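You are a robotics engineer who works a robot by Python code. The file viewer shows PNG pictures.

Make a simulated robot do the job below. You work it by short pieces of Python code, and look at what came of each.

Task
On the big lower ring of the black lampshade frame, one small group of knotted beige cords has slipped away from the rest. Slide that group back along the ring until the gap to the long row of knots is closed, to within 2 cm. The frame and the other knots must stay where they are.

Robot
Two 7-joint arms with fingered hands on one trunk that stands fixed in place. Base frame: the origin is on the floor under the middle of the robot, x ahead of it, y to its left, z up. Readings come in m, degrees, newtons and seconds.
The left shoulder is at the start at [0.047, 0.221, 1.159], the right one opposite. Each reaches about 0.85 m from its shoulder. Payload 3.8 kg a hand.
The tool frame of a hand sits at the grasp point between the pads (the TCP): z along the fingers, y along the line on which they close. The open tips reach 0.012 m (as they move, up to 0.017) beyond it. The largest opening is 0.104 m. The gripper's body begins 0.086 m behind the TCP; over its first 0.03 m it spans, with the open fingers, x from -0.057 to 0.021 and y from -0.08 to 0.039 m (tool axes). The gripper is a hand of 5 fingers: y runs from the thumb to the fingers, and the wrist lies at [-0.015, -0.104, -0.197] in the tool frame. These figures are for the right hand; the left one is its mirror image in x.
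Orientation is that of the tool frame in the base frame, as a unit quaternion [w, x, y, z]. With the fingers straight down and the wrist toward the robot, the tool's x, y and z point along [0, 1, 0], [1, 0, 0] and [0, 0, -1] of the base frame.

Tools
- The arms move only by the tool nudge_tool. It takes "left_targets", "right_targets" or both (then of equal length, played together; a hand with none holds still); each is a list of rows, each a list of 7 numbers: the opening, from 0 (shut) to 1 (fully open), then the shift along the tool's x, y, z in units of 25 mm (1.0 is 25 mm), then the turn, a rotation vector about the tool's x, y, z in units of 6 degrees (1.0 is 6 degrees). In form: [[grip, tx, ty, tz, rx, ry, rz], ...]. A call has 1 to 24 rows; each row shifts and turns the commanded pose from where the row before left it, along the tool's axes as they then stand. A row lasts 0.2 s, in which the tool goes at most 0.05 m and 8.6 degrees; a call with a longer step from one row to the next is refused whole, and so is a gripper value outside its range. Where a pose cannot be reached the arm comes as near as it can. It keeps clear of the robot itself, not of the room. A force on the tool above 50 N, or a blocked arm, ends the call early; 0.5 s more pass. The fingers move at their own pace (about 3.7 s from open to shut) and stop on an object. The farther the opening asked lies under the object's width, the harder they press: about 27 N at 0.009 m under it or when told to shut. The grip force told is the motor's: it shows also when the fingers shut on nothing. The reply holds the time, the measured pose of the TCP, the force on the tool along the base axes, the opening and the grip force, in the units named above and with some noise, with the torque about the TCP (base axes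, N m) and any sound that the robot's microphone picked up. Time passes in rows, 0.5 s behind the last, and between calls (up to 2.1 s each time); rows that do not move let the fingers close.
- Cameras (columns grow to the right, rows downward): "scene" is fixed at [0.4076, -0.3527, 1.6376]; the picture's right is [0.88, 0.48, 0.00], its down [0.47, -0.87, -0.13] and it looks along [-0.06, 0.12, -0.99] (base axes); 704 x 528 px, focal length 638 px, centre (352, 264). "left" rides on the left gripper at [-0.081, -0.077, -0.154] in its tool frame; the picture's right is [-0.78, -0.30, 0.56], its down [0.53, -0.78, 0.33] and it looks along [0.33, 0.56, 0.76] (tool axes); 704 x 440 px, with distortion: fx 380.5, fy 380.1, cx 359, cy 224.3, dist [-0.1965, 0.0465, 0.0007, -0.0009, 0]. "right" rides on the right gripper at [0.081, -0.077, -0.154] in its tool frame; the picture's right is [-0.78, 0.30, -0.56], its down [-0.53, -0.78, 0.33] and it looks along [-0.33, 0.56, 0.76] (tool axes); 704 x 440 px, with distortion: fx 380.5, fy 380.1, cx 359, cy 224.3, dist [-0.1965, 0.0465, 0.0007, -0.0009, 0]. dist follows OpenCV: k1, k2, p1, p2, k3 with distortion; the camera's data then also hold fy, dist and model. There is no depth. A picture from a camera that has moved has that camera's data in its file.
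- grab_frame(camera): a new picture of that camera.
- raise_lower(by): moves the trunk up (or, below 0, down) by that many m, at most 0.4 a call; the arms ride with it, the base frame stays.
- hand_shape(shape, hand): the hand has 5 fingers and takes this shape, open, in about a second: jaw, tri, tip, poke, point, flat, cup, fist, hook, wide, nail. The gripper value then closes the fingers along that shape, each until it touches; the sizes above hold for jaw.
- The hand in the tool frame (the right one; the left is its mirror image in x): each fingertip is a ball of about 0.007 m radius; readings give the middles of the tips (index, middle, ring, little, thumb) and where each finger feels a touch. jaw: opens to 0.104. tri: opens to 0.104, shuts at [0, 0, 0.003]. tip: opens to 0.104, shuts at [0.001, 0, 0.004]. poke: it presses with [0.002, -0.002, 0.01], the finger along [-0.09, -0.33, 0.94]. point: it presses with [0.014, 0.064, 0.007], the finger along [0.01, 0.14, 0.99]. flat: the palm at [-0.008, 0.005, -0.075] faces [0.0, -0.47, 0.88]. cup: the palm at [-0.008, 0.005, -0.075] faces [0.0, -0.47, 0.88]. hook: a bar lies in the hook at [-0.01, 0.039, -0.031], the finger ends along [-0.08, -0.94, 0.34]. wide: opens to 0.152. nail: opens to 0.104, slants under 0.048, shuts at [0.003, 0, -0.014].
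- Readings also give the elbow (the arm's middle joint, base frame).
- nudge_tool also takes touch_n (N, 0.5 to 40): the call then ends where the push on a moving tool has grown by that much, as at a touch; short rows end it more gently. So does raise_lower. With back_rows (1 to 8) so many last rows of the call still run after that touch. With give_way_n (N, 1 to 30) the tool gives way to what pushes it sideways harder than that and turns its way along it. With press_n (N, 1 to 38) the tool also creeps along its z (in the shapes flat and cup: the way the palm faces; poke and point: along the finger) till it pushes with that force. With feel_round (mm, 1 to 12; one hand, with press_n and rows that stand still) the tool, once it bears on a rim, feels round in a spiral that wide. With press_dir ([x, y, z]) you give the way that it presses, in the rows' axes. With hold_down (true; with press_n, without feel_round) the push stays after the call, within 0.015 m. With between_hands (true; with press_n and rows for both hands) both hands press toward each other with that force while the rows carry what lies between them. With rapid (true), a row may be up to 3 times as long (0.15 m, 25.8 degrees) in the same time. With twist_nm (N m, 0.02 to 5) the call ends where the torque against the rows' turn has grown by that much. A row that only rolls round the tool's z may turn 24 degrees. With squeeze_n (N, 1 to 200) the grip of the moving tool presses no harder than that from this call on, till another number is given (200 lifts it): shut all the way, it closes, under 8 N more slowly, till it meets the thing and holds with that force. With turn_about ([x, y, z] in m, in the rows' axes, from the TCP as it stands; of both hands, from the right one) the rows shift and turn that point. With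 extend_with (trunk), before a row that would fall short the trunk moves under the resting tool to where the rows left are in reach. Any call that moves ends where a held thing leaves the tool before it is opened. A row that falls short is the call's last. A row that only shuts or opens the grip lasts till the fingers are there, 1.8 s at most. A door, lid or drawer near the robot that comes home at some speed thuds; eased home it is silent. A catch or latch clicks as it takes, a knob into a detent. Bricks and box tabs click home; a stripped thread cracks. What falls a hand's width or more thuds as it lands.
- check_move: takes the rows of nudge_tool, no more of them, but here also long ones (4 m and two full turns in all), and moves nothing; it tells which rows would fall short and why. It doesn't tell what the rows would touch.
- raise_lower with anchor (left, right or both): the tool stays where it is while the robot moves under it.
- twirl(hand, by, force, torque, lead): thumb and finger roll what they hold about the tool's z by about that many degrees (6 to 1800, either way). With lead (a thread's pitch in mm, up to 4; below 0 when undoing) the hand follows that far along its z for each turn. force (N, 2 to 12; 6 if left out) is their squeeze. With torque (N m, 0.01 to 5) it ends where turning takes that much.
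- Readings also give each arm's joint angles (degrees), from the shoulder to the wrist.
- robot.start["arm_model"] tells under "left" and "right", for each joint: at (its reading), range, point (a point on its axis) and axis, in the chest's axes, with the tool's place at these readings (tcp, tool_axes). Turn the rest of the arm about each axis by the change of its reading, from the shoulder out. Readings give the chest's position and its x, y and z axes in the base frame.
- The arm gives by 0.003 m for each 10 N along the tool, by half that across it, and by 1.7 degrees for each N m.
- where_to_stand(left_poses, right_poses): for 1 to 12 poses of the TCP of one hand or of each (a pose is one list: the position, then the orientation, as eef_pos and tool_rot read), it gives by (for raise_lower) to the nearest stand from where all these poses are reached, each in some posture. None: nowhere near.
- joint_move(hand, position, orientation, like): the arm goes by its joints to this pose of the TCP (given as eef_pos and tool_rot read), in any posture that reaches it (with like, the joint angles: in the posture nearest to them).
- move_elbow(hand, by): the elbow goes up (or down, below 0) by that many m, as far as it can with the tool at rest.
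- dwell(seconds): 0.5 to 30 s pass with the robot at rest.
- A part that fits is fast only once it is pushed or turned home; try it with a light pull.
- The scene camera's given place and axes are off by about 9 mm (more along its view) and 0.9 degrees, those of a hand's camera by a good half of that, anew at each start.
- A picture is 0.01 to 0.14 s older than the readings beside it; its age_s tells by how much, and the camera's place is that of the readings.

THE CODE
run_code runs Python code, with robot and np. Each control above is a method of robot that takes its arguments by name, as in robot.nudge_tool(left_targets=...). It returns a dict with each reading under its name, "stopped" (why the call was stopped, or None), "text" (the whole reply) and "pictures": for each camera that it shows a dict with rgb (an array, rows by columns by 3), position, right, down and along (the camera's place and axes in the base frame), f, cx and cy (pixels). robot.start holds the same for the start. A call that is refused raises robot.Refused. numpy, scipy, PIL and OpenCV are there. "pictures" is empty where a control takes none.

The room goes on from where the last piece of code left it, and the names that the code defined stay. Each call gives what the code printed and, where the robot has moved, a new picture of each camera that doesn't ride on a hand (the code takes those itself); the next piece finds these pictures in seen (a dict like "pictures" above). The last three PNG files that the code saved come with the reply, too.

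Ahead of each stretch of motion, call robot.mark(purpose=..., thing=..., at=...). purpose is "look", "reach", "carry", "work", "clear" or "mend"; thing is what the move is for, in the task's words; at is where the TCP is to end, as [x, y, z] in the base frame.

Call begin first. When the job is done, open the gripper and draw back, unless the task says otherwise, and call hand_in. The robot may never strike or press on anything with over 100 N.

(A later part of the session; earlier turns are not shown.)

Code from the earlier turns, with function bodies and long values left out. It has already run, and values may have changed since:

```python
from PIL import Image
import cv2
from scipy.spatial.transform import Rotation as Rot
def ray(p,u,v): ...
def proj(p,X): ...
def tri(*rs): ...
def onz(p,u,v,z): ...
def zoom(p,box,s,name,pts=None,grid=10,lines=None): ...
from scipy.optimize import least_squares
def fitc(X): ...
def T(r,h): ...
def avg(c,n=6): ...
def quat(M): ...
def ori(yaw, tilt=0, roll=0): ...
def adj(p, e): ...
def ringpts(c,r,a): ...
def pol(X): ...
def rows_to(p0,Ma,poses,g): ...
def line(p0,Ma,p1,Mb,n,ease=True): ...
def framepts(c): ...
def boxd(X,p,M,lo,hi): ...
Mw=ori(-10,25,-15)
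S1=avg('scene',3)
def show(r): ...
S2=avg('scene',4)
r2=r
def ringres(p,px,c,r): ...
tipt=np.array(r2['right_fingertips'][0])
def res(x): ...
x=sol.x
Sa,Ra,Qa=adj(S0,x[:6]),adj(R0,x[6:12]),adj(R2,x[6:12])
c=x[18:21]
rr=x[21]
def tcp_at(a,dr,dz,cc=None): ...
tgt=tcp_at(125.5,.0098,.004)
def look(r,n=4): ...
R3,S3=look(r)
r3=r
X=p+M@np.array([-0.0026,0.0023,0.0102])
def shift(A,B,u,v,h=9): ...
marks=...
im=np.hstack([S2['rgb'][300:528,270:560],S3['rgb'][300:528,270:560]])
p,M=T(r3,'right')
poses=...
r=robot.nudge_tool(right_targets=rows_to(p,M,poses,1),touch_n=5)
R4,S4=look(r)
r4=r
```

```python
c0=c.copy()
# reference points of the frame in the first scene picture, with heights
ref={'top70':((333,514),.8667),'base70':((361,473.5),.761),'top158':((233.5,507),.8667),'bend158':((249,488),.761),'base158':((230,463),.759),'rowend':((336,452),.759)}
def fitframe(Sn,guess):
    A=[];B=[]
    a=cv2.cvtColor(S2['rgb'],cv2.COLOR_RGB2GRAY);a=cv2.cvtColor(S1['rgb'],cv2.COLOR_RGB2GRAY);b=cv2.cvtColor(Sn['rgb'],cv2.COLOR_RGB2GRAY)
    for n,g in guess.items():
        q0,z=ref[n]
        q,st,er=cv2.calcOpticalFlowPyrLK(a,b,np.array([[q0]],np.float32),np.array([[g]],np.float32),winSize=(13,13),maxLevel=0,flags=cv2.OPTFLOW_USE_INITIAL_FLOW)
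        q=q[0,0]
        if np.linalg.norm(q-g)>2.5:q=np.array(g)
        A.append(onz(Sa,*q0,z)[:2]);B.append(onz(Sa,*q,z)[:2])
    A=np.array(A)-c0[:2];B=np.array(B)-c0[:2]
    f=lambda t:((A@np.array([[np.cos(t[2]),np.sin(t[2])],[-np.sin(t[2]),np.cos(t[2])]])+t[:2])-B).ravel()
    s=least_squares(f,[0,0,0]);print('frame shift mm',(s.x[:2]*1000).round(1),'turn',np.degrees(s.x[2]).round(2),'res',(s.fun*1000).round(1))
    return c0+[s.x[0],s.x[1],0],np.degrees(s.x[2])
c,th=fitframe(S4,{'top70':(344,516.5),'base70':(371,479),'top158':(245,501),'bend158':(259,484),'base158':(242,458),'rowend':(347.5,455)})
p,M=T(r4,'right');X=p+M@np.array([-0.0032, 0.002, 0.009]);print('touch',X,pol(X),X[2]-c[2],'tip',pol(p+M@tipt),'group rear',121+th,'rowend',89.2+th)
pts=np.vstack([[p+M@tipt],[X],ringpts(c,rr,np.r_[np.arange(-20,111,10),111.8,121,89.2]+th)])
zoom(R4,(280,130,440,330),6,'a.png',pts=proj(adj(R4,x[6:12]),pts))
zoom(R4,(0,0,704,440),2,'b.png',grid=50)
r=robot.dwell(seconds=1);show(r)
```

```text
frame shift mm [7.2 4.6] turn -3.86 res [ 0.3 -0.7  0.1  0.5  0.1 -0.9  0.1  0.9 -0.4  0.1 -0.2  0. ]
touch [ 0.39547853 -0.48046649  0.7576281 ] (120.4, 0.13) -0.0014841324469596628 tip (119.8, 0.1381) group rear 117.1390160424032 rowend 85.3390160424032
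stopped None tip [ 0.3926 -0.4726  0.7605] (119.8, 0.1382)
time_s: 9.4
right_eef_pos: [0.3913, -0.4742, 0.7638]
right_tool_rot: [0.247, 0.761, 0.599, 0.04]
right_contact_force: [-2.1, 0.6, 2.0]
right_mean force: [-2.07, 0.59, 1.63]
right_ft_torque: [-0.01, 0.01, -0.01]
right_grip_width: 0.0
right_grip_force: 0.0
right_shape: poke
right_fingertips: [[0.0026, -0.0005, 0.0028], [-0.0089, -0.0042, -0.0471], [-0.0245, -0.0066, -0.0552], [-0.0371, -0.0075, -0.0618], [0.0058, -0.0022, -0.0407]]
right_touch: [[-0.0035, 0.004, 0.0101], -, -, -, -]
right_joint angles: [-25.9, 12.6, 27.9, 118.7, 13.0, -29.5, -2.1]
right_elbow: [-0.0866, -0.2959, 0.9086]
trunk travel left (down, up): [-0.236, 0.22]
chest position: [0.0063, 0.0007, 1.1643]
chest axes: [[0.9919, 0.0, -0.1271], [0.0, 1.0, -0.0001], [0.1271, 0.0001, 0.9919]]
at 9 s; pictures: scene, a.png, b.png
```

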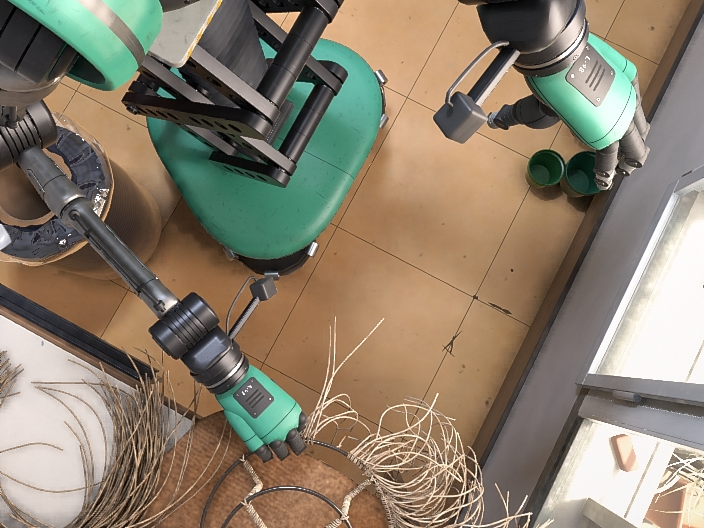

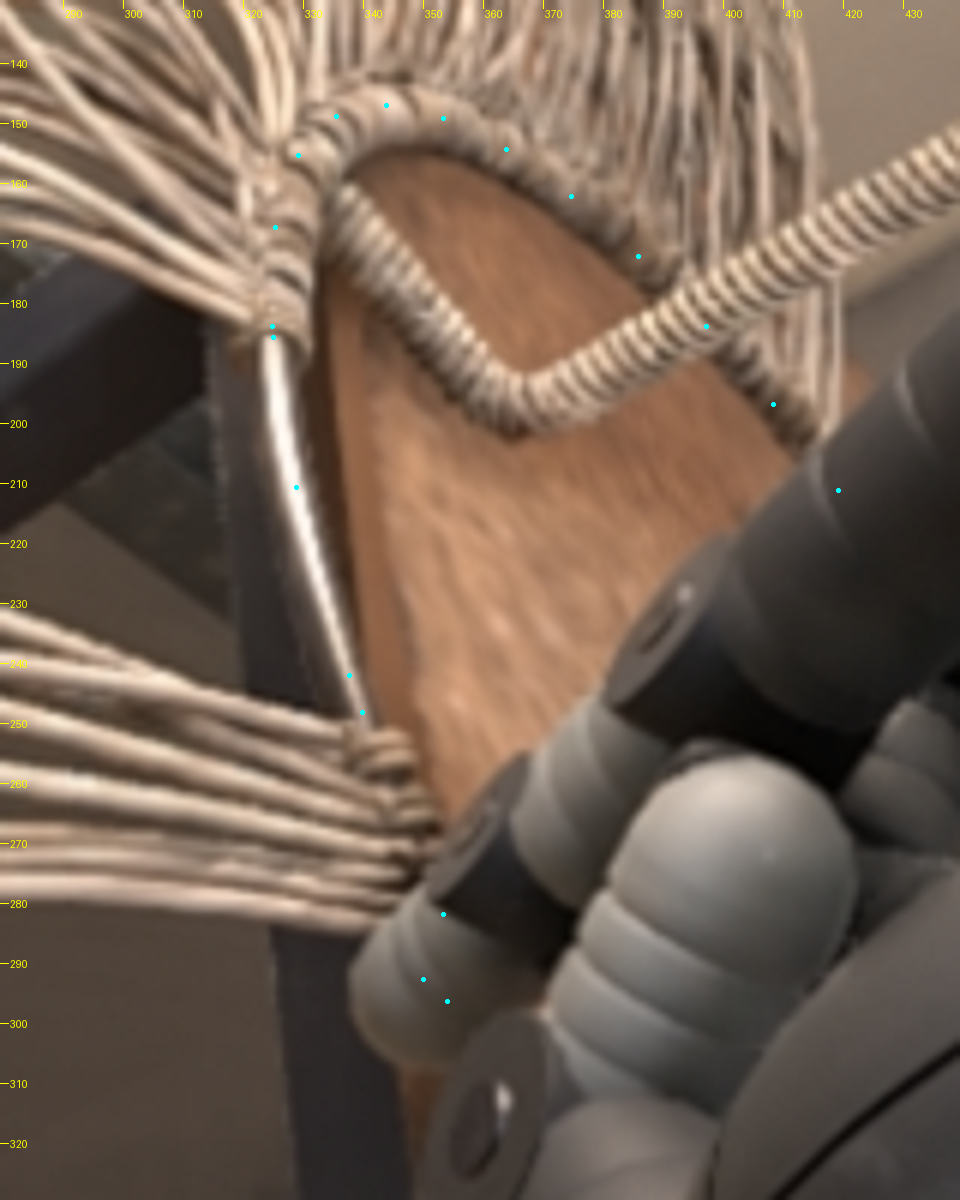

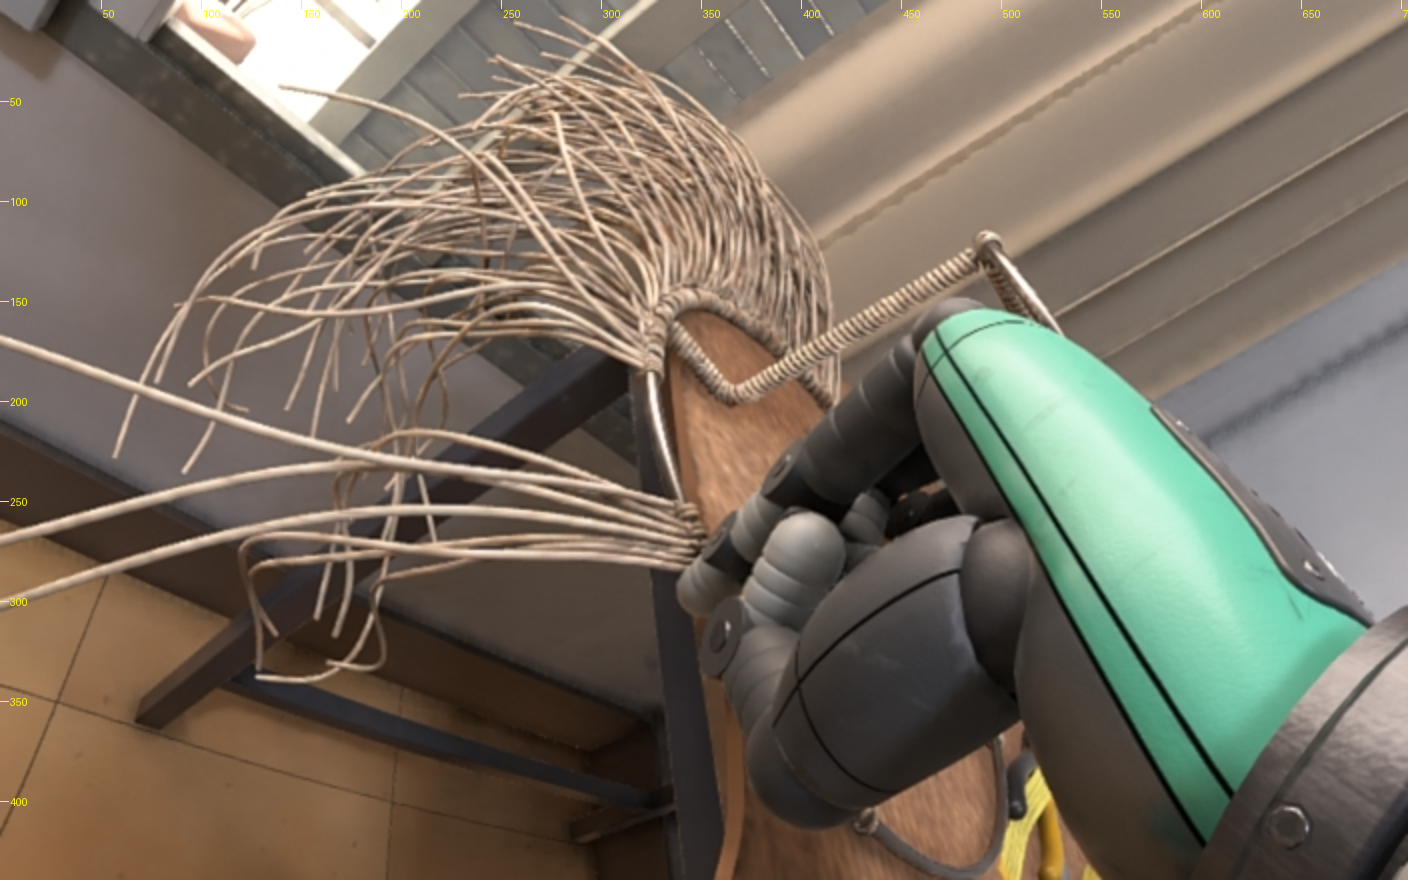

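```python
p,M=T(r,'right');d=np.array([-.0151,-.0104,.0003])
robot.mark(purpose='mend',thing='black lampshade frame',at=[float(v) for v in p+d])
r=robot.nudge_tool(right_targets=rows_to(p,M,line(p,M,p+d,M,5),1),touch_n=7);show(r)
R5,S5=look(r);r5=r
zoom(S5,(190,380,400,528),7,'b.png',pts=[q for q,z in ref.values()])
```

```text
stopped None tip [ 0.3801 -0.4853  0.761 ] (127.1, 0.1344)
time_s: 10.8
right_eef_pos: [0.3775, -0.4861, 0.7634]
right_tool_rot: [0.246, 0.761, 0.599, 0.039]
right_contact_force: [-0.3, -0.2, 1.0]
right_ft_torque: [0.01, -0.01, 0.0]
right_grip_width: 0.0
right_grip_force: 0.0
right_shape: poke
right_fingertips: [[0.002, 0.0012, 0.0028], [-0.0089, -0.0042, -0.0471], [-0.0245, -0.0066, -0.0552], [-0.0371, -0.0075, -0.0618], [0.0058, -0.0022, -0.0407]]
right_joint angles: [-29.2, 14.0, 29.6, 119.1, 15.8, -27.6, -2.0]
right_elbow: [-0.0988, -0.3045, 0.9213]
right joints allow a turn about the tool's z of: [20.0, -40.0]
trunk travel left (down, up): [-0.236, 0.22]
chest position: [0.0066, 0.0005, 1.1643]
chest axes: [[0.9919, 0.0, -0.1273], [0.0, 1.0, 0.0001], [0.1273, -0.0001, 0.9919]]
at 11 s; pictures: scene, a.png, b.png
```

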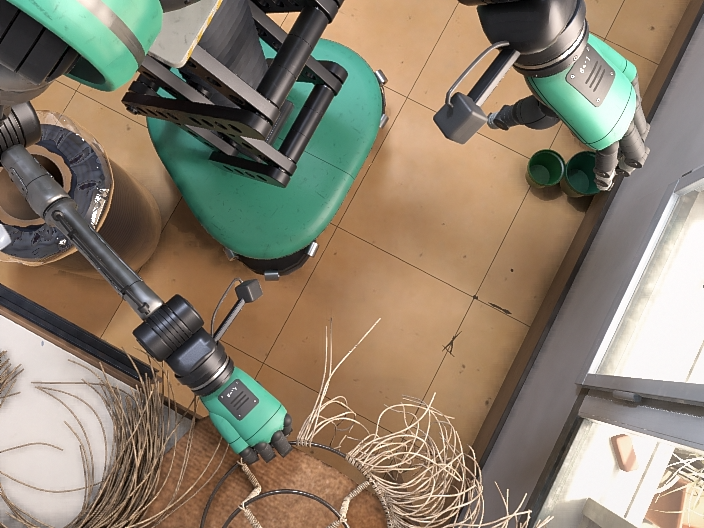

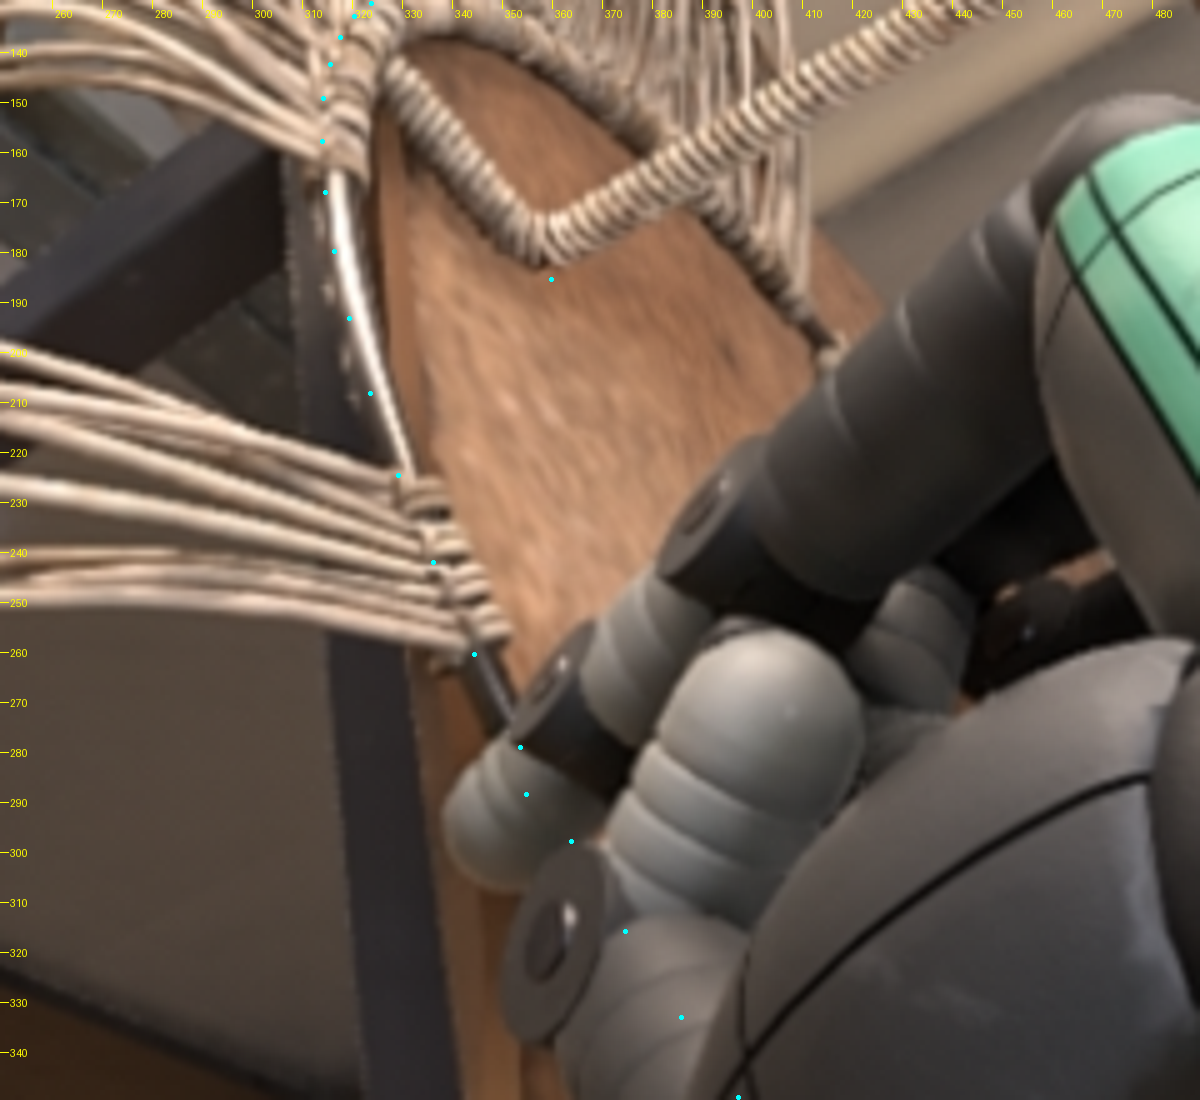

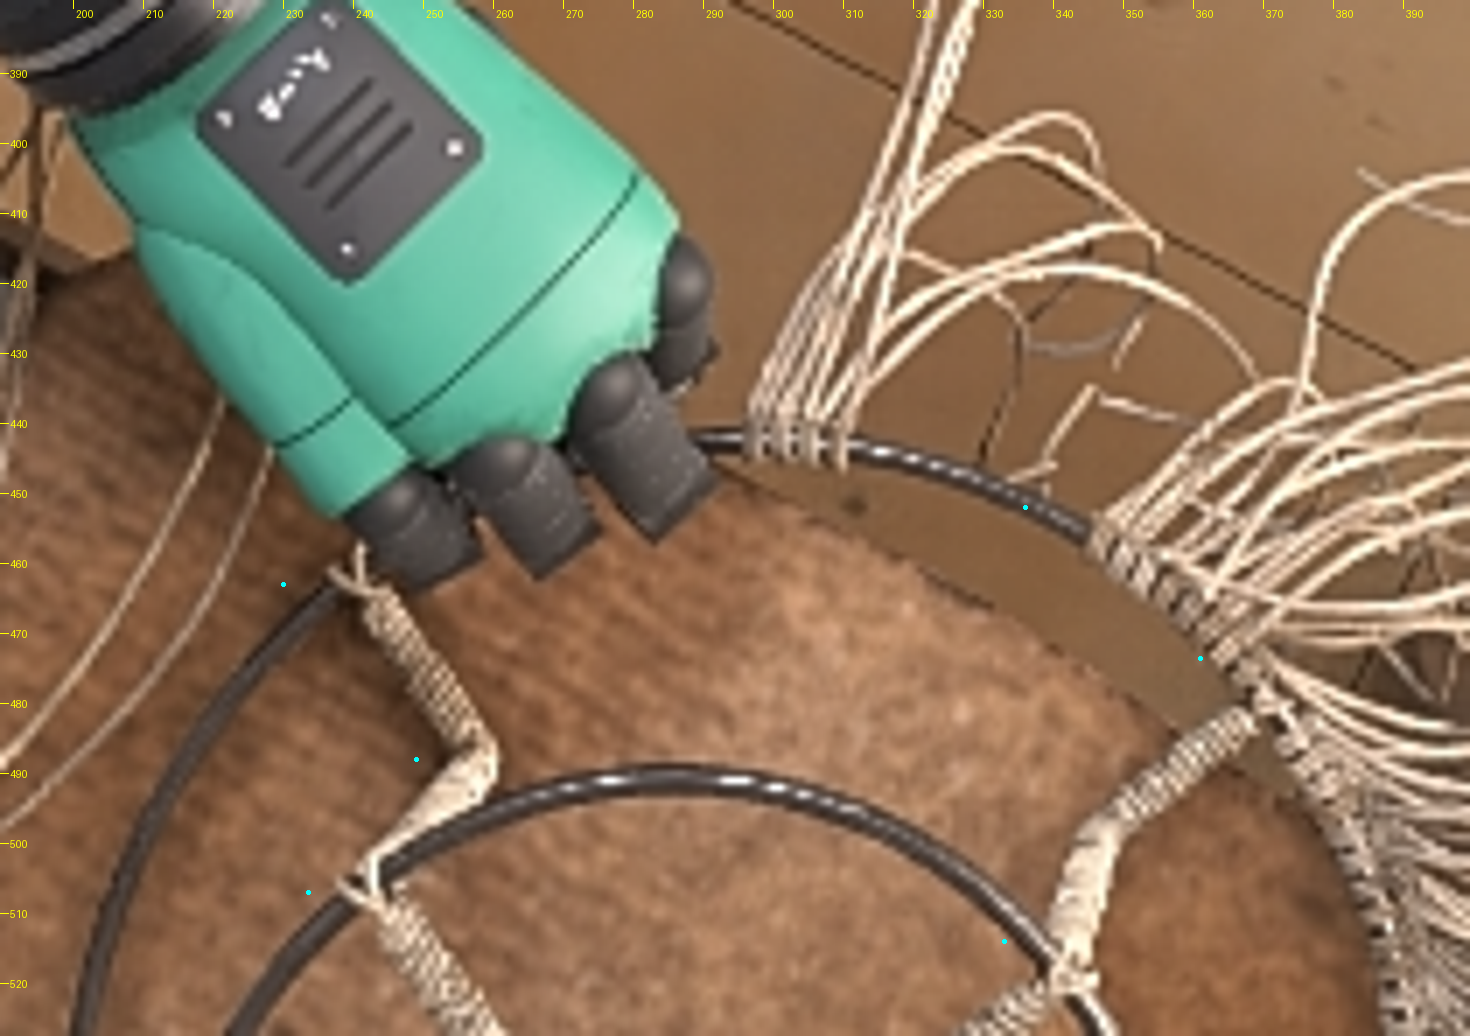

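```python
c,th=fitframe(S5,{'top70':(343,519),'base70':(370,480),'top158':(242.5,506),'bend158':(257,489),'base158':(240,462),'rowend':(346,456)})
p,M=T(r5,'right');print(pol(p+M@tipt),pol(p+M@np.array(r5['right_fingertips'][0])))
for q in [(296,442.3),(311,443.7),(345.5,456)]:print(pol(onz(Sa,*q,c[2])))
Q5=adj(R5,x[6:12])
def ang_of(Q,q,cc):
    A=np.arange(60,150,.1);d=np.linalg.norm(proj(Q,ringpts(cc,rr,A))-q,axis=1);return round(A[d.argmin()],1),round(d.min(),1)
for q in [(345,259),(333,226.5),(317.5,166)]:print(ang_of(Q5,q,c))
F=framepts(c)
for a in [115,103,92]:print(a,boxd(F,tcp_at(a,.0015,.012),Mw,[-.058,-.055,-.129],[.023,.041,-.02]))
zoom(R5,(290,200,400,320),10,'a.png',pts=proj(Q5,ringpts(c,rr,np.arange(90,135,5))))
```

```text
frame shift mm [8.2 1.1] turn -2.79 res [ 0.4 -0.1  0.1  0.3  0.2  0.1 -0.4  0.5 -0.1 -0.4 -0.2 -0.3]
(126.8, 0.1393) (126.6, 0.1378)
(118.1, 0.1267)
(108.9, 0.1264)
(86.7, 0.1273)
(np.float64(119.1), np.float64(1.7))
(np.float64(110.1), np.float64(0.2))
(np.float64(88.0), np.float64(0.2))
115 (np.float64(0.013), array([ 0.41 , -0.532,  0.866]))
103 (np.float64(0.008), array([ 0.433, -0.519,  0.866]))
92 (np.float64(0.006), array([ 0.454, -0.513,  0.866]))
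at 11 s; pictures: a.png
```

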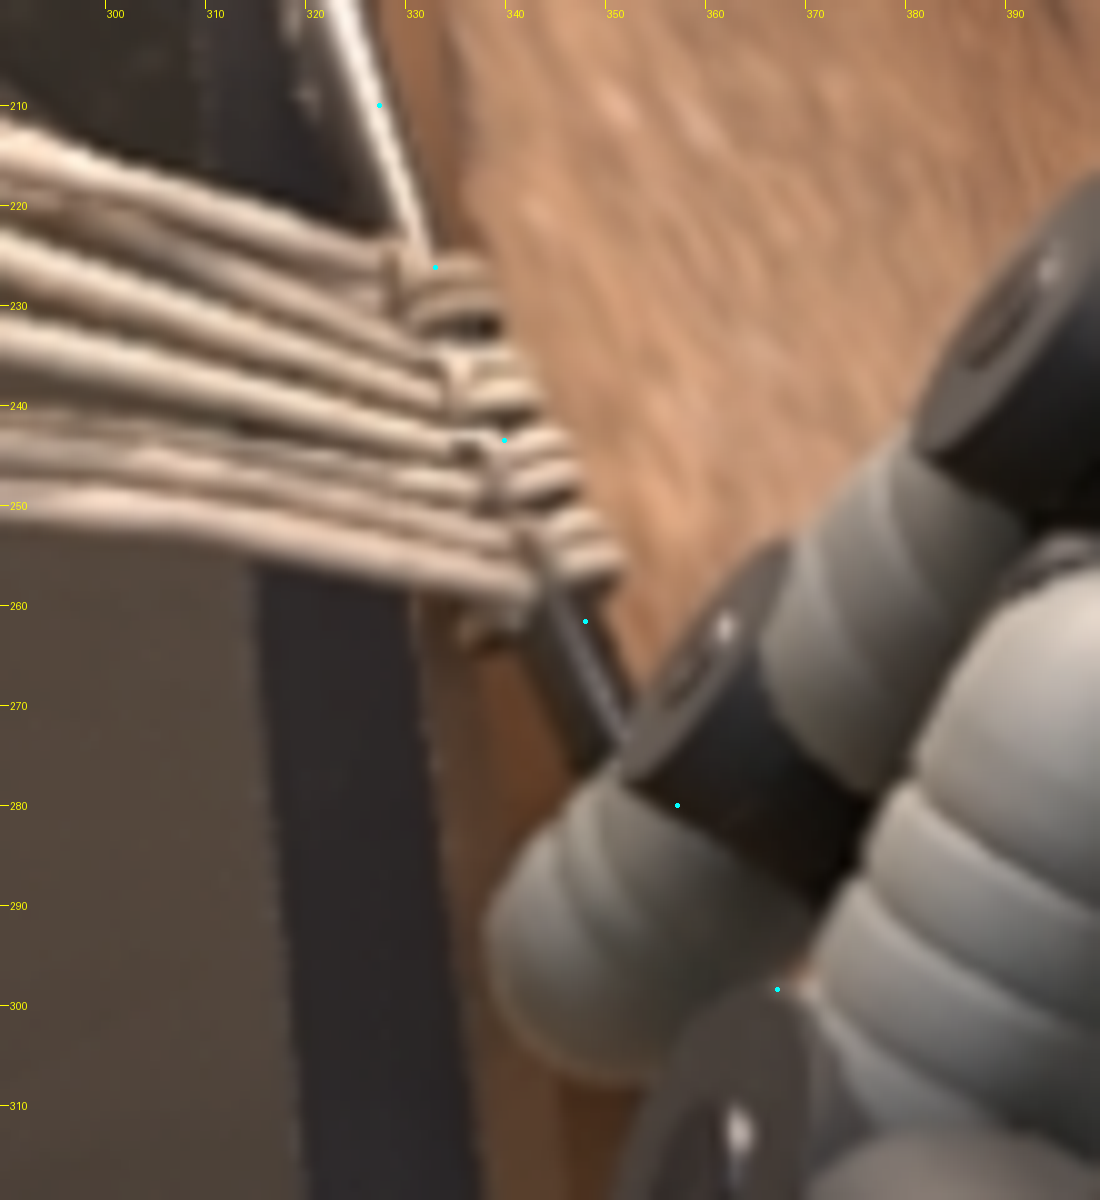

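```python
p,M=T(r5,'right')
poses=[(tcp_at(*q),Mw) for q in [(126,.013,.008),(124,.011,.015),(121,.007,.019),(118,.0035,.019),(115.5,.0015,.017),(115,.0015,.0145)]]
robot.mark(purpose='reach',thing='small group of knotted beige cords',at=[float(v) for v in tcp_at(115,.0015,.012)])
r=robot.nudge_tool(right_targets=rows_to(p,M,poses,1),touch_n=4);show(r)
dn=[float(v) for v in Mw.T@np.array([0,0,-1.])]
R6,S6=look(r);r6=r
zoom(R6,(290,200,410,320),10,'a.png',pts=proj(adj(R6,x[6:12]),ringpts(c,rr,np.arange(90,135,5))))
```

```text
stopped None tip [ 0.4089 -0.4798  0.7747] (114.7, 0.1279)
time_s: 12.9
right_eef_pos: [0.4063, -0.4806, 0.7771]
right_tool_rot: [0.246, 0.758, 0.602, 0.04]
right_contact_force: [-0.6, -0.3, 0.6]
right_ft_torque: [0.0, 0.0, -0.03]
right_grip_width: 0.0
right_grip_force: 0.1
right_shape: poke
right_fingertips: [[0.002, 0.0012, 0.0028], [-0.0089, -0.0042, -0.0471], [-0.0245, -0.0066, -0.0552], [-0.0371, -0.0075, -0.0618], [0.0058, -0.0022, -0.0407]]
right_joint angles: [-24.0, 15.4, 28.1, 118.5, 14.2, -32.1, -1.5]
right_elbow: [-0.0728, -0.311, 0.9117]
right joints allow a turn about the tool's z of: [20.0, -40.0]
trunk travel left (down, up): [-0.236, 0.22]
chest position: [0.0067, 0.0005, 1.1643]
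chest axes: [[0.9918, 0.0, -0.1274], [0.0, 1.0, 0.0001], [0.1274, -0.0001, 0.9918]]
at 13 s; pictures: scene, b.png, a.png
```

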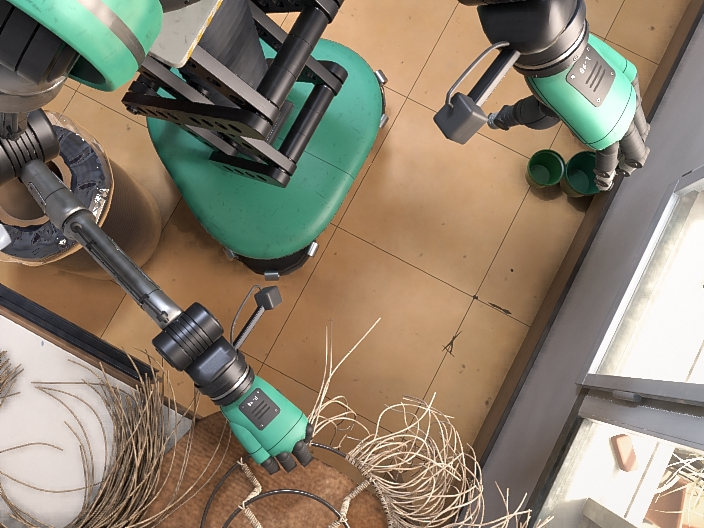

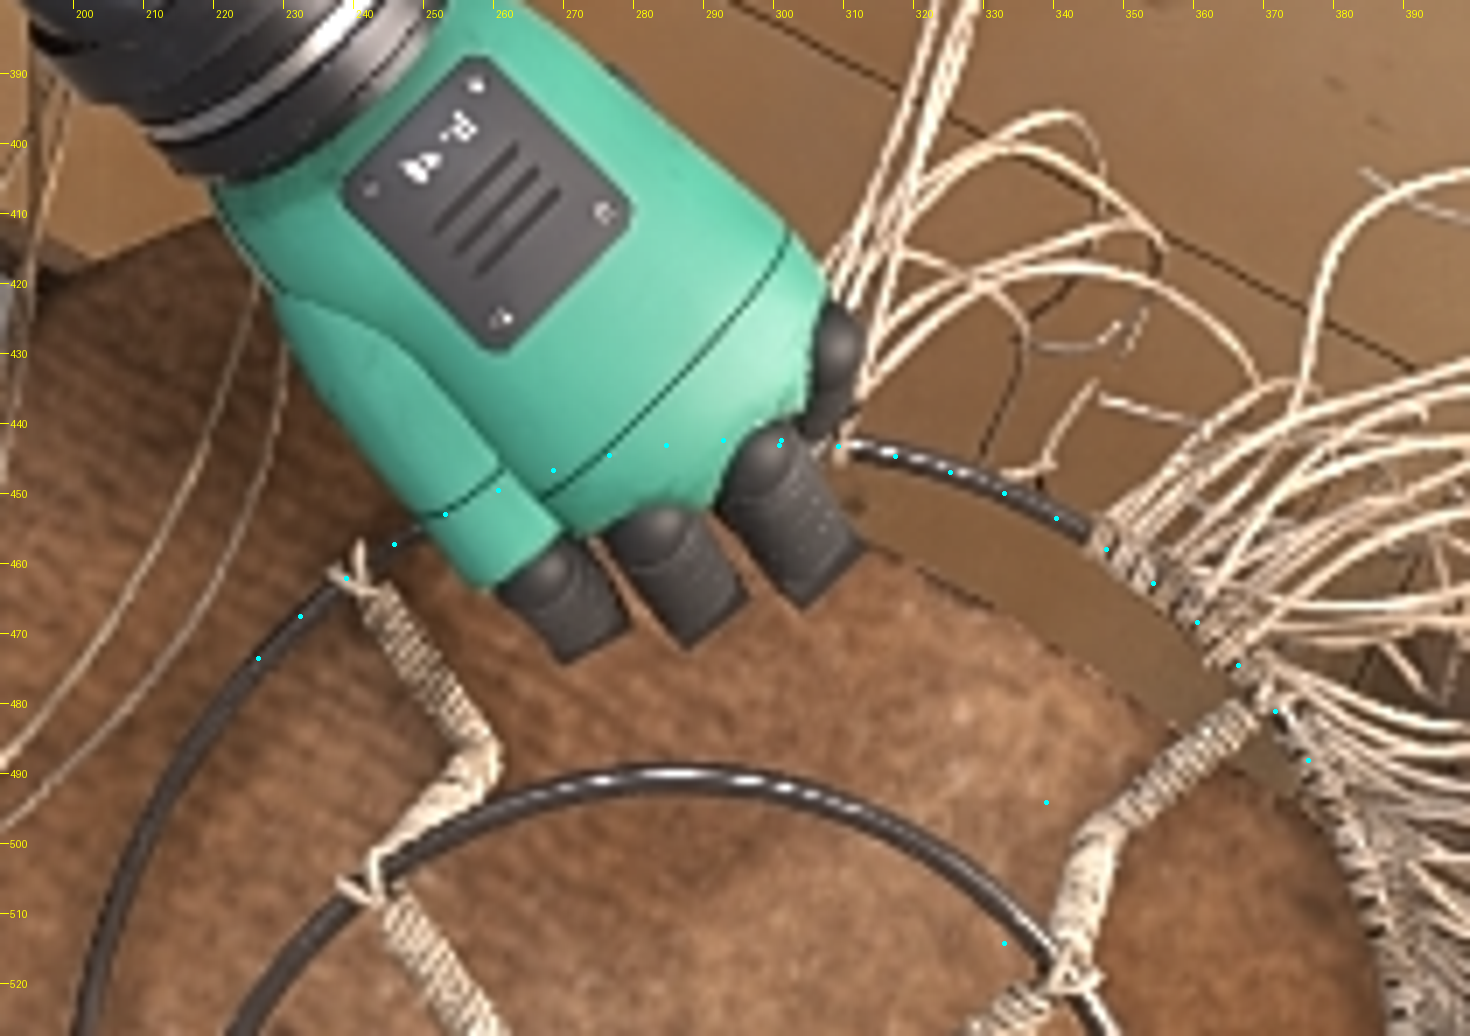

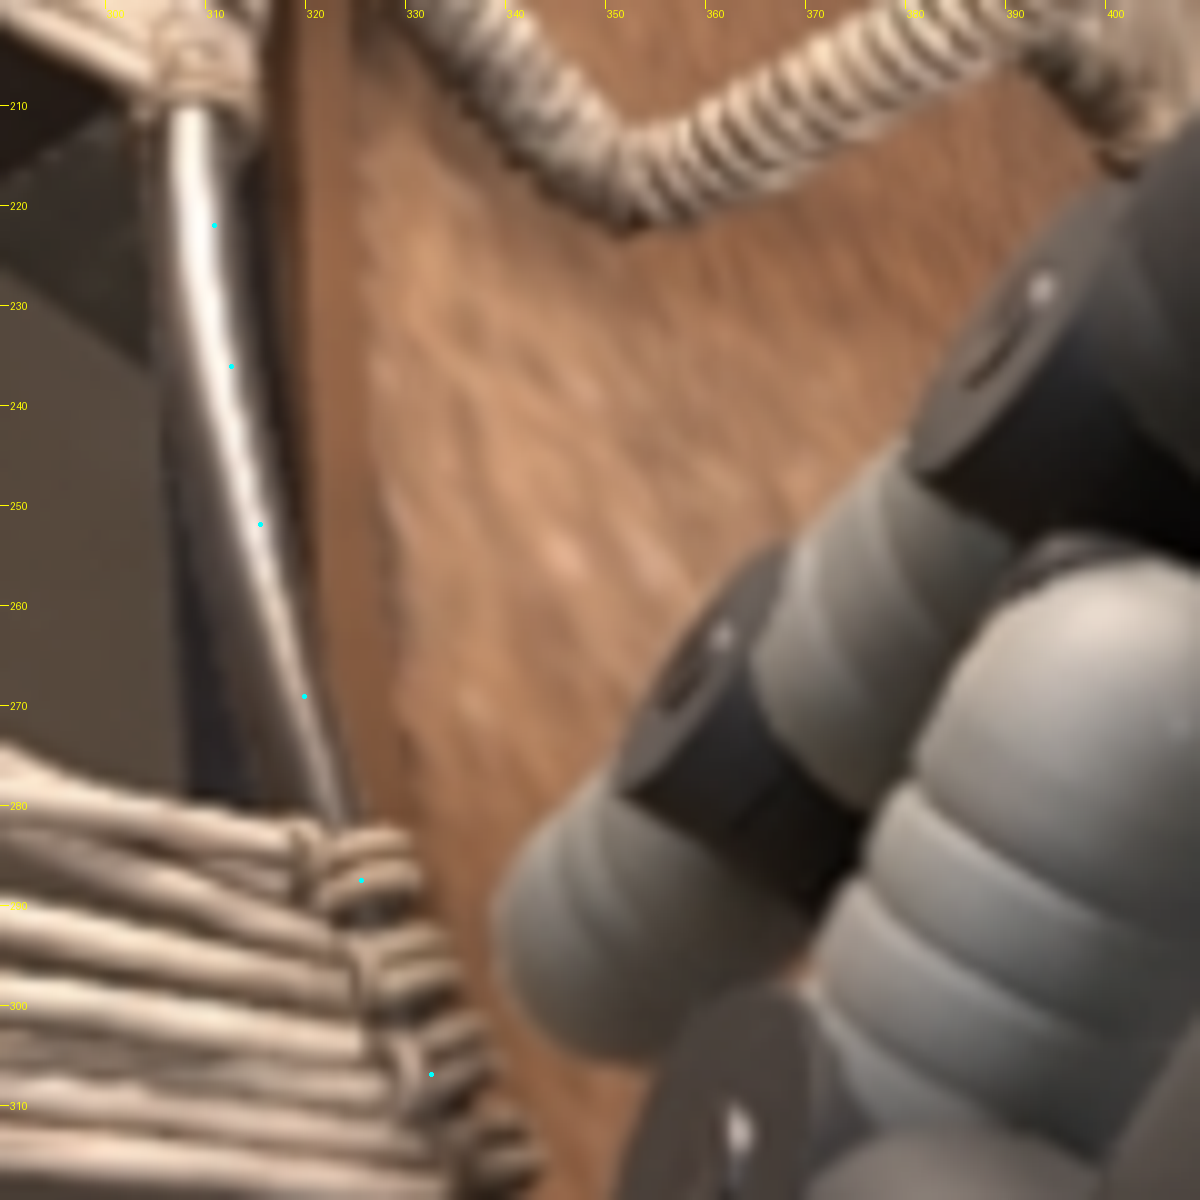

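```python
robot.mark(purpose='work',thing='small group of knotted beige cords',at=[float(v) for v in tcp_at(93.5,.0015,.012)])
r=robot.nudge_tool(right_targets=[[1,0,0,0,0,0,0]]*4,press_n=6,press_dir=dn);show(r)
R7,S7=look(r);r7=r
def touch(r):
    p,M=T(r,'right')
    import re
    l=[l for l in r['text'].split('\n') if l.startswith('right_touch')]
    if not l:print('no touch');return
    for m in re.findall(r'\[(-?[\d.]+), (-?[\d.]+), (-?[\d.]+)\]',l[0]):
        X=p+M@np.array(m,float);print('touch',X.round(4),pol(X),round(X[2]-c[2],4))
touch(r)
G={'top70':(343,519),'base70':(370,480),'top158':(242.5,506),'bend158':(257,489),'base158':(240,462),'rowend':(346,456)}
for n,q in G.items():print(n,shift(S6,S7,*q))
zoom(R7,(280,190,410,330),8,'a.png',pts=proj(adj(R7,x[6:12]),ringpts(c,rr,np.arange(90,135,5))))
```

```text
stopped None tip [ 0.4096 -0.4796  0.7673] (114.3, 0.1277)
time_s: 14.2
right_eef_pos: [0.407, -0.4804, 0.7697]
right_tool_rot: [0.248, 0.758, 0.602, 0.041]
right_contact_force: [0.3, 0.1, 4.1]
right_mean force: [0.04, -0.21, 1.67]
right_ft_torque: [0.02, -0.02, -0.01]
right_grip_width: 0.0
right_grip_force: 0.1
right_shape: poke
right_fingertips: [[0.002, 0.0012, 0.0028], [-0.0089, -0.0042, -0.0471], [-0.0245, -0.0066, -0.0552], [-0.0371, -0.0075, -0.0618], [0.0058, -0.0022, -0.0407]]
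right_touch: [[0.0037, 0.0008, 0.009], -, -, -, -]
right_joint angles: [-23.6, 15.0, 27.5, 117.0, 13.7, -30.6, -1.7]
right_elbow: [-0.0709, -0.3101, 0.9081]
right joints allow a turn about the tool's z of: [20.0, -40.0]
trunk travel left (down, up): [-0.236, 0.22]
chest position: [0.0065, 0.0007, 1.1644]
chest axes: [[0.9919, 0.0, -0.1272], [0.0, 1.0, -0.0001], [0.1272, 0.0001, 0.9919]]
touch [ 0.412  -0.48    0.7613] (113.4, 0.1265) 0.0022
top70 [ 1.56 -3.61]
base70 [ 0.13 -0.64]
top158 [ 1.4  -3.51]
bend158 [-0.34 -1.75]
base158 [ 0.26 -0.41]
rowend [ 0.42 -0.7 ]
at 14 s; pictures: scene, b.png, a.png
```

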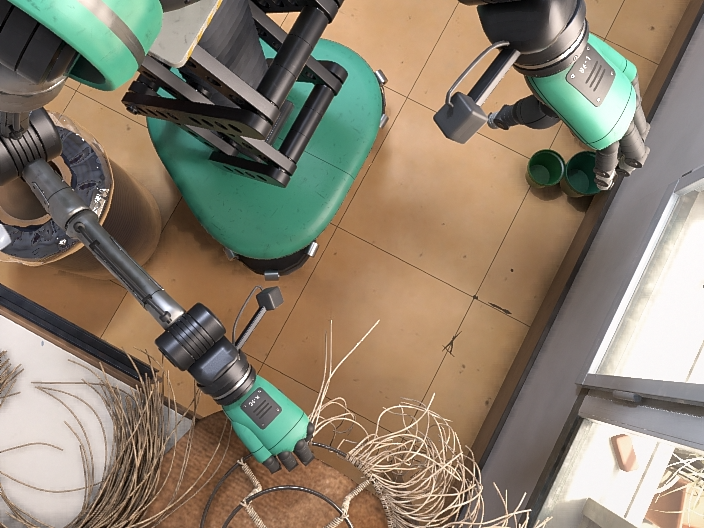

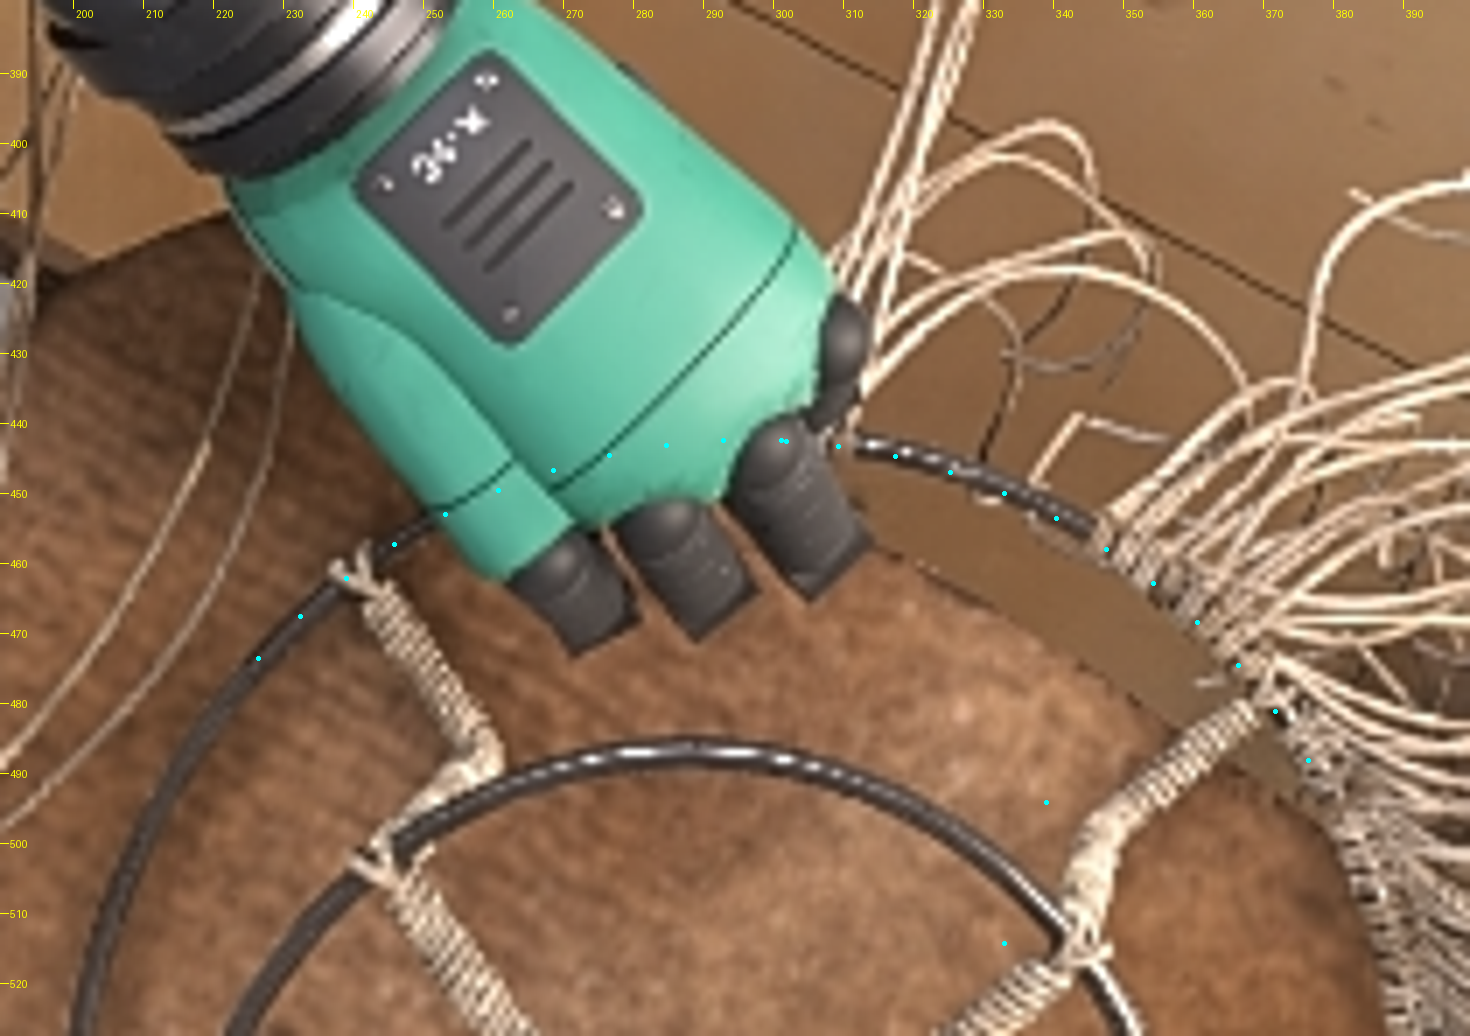

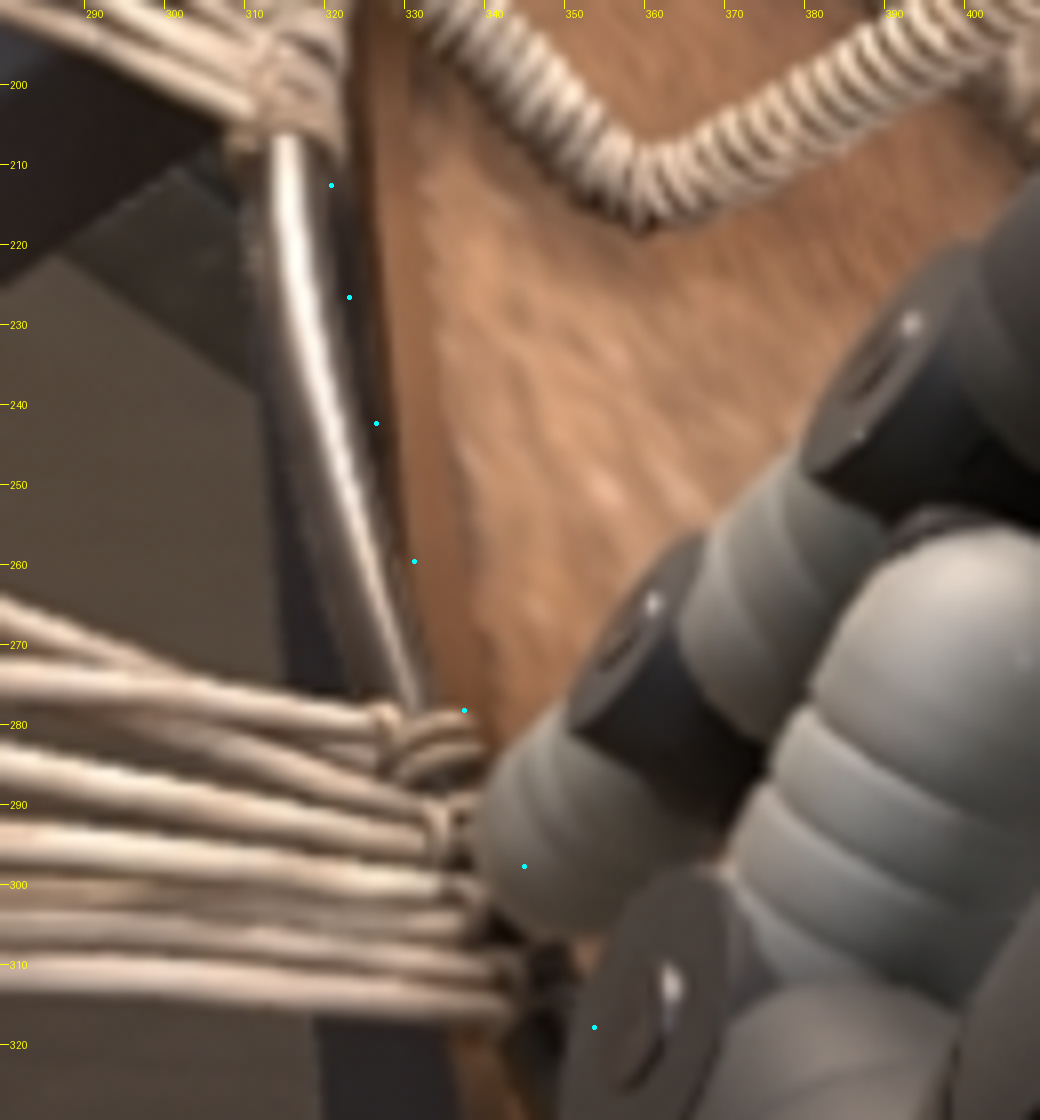

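```python
def arc(r,da,n,dz=0,dr=0,yawk=0):
    p,M=T(r,'right');t=np.array(r['right_fingertips'][0]);q=p+M@t;a0,r0=pol(q)
    a0=np.degrees(np.arctan2(q[1]-c[1],q[0]-c[0]));o=[]
    for i in range(1,n+1):
        s=i/n;N=Rot.from_euler('z',da*s*yawk,degrees=True).as_matrix()@M
        X=ringpts([c[0],c[1],q[2]+dz*s],r0+dr*s,a0+da*s)[0];o.append((X-N@t,N))
    return rows_to(p,M,o,1)
r=robot.nudge_tool(right_targets=arc(r7,-4,4,dz=.0003),touch_n=6);show(r);touch(r)
R8,S8=look(r);r8=r
for n,q in G.items():print(n,shift(S6,S8,*q))
zoom(R8,(280,190,410,330),8,'a.png',pts=proj(adj(R8,x[6:12]),ringpts(c,rr,np.arange(90,135,5))))
```

```text
stopped None tip [ 0.4152 -0.476   0.766 ] (111.4, 0.1289)
time_s: 15.6
right_eef_pos: [0.4137, -0.4778, 0.7695]
right_tool_rot: [0.248, 0.758, 0.601, 0.04]
right_contact_force: [-2.2, -0.4, 2.2]
right_ft_torque: [0.03, 0.04, -0.02]
right_grip_width: 0.0
right_grip_force: 0.1
right_shape: poke
right_fingertips: [[0.0029, -0.0004, 0.003], [-0.0089, -0.0042, -0.0471], [-0.0245, -0.0066, -0.0552], [-0.0371, -0.0075, -0.0618], [0.0058, -0.0022, -0.0407]]
right_touch: [[0.0033, -0.0025, 0.0083], -, -, -, -]
right_joint angles: [-22.0, 14.7, 26.8, 116.5, 12.5, -31.4, -1.7]
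right_elbow: [-0.0663, -0.3074, 0.9043]
right joints allow a turn about the tool's z of: [20.0, -50.0]
trunk travel left (down, up): [-0.236, 0.22]
chest position: [0.0064, -0.0011, 1.1641]
chest axes: [[0.9919, -0.0001, -0.1269], [0.0, 1.0, -0.0002], [0.1269, 0.0001, 0.9919]]
touch [ 0.4154 -0.4771  0.7604] (111.5, 0.1279) 0.0013
top70 [ 2.61 -3.46]
base70 [ 1.54 -0.36]
top158 [ 3.04 -4.85]
bend158 [ 1.21 -3.17]
base158 [ 1.98 -2.2 ]
rowend [ 2.1  -0.68]
at 16 s; pictures: scene, b.png, a.png
```

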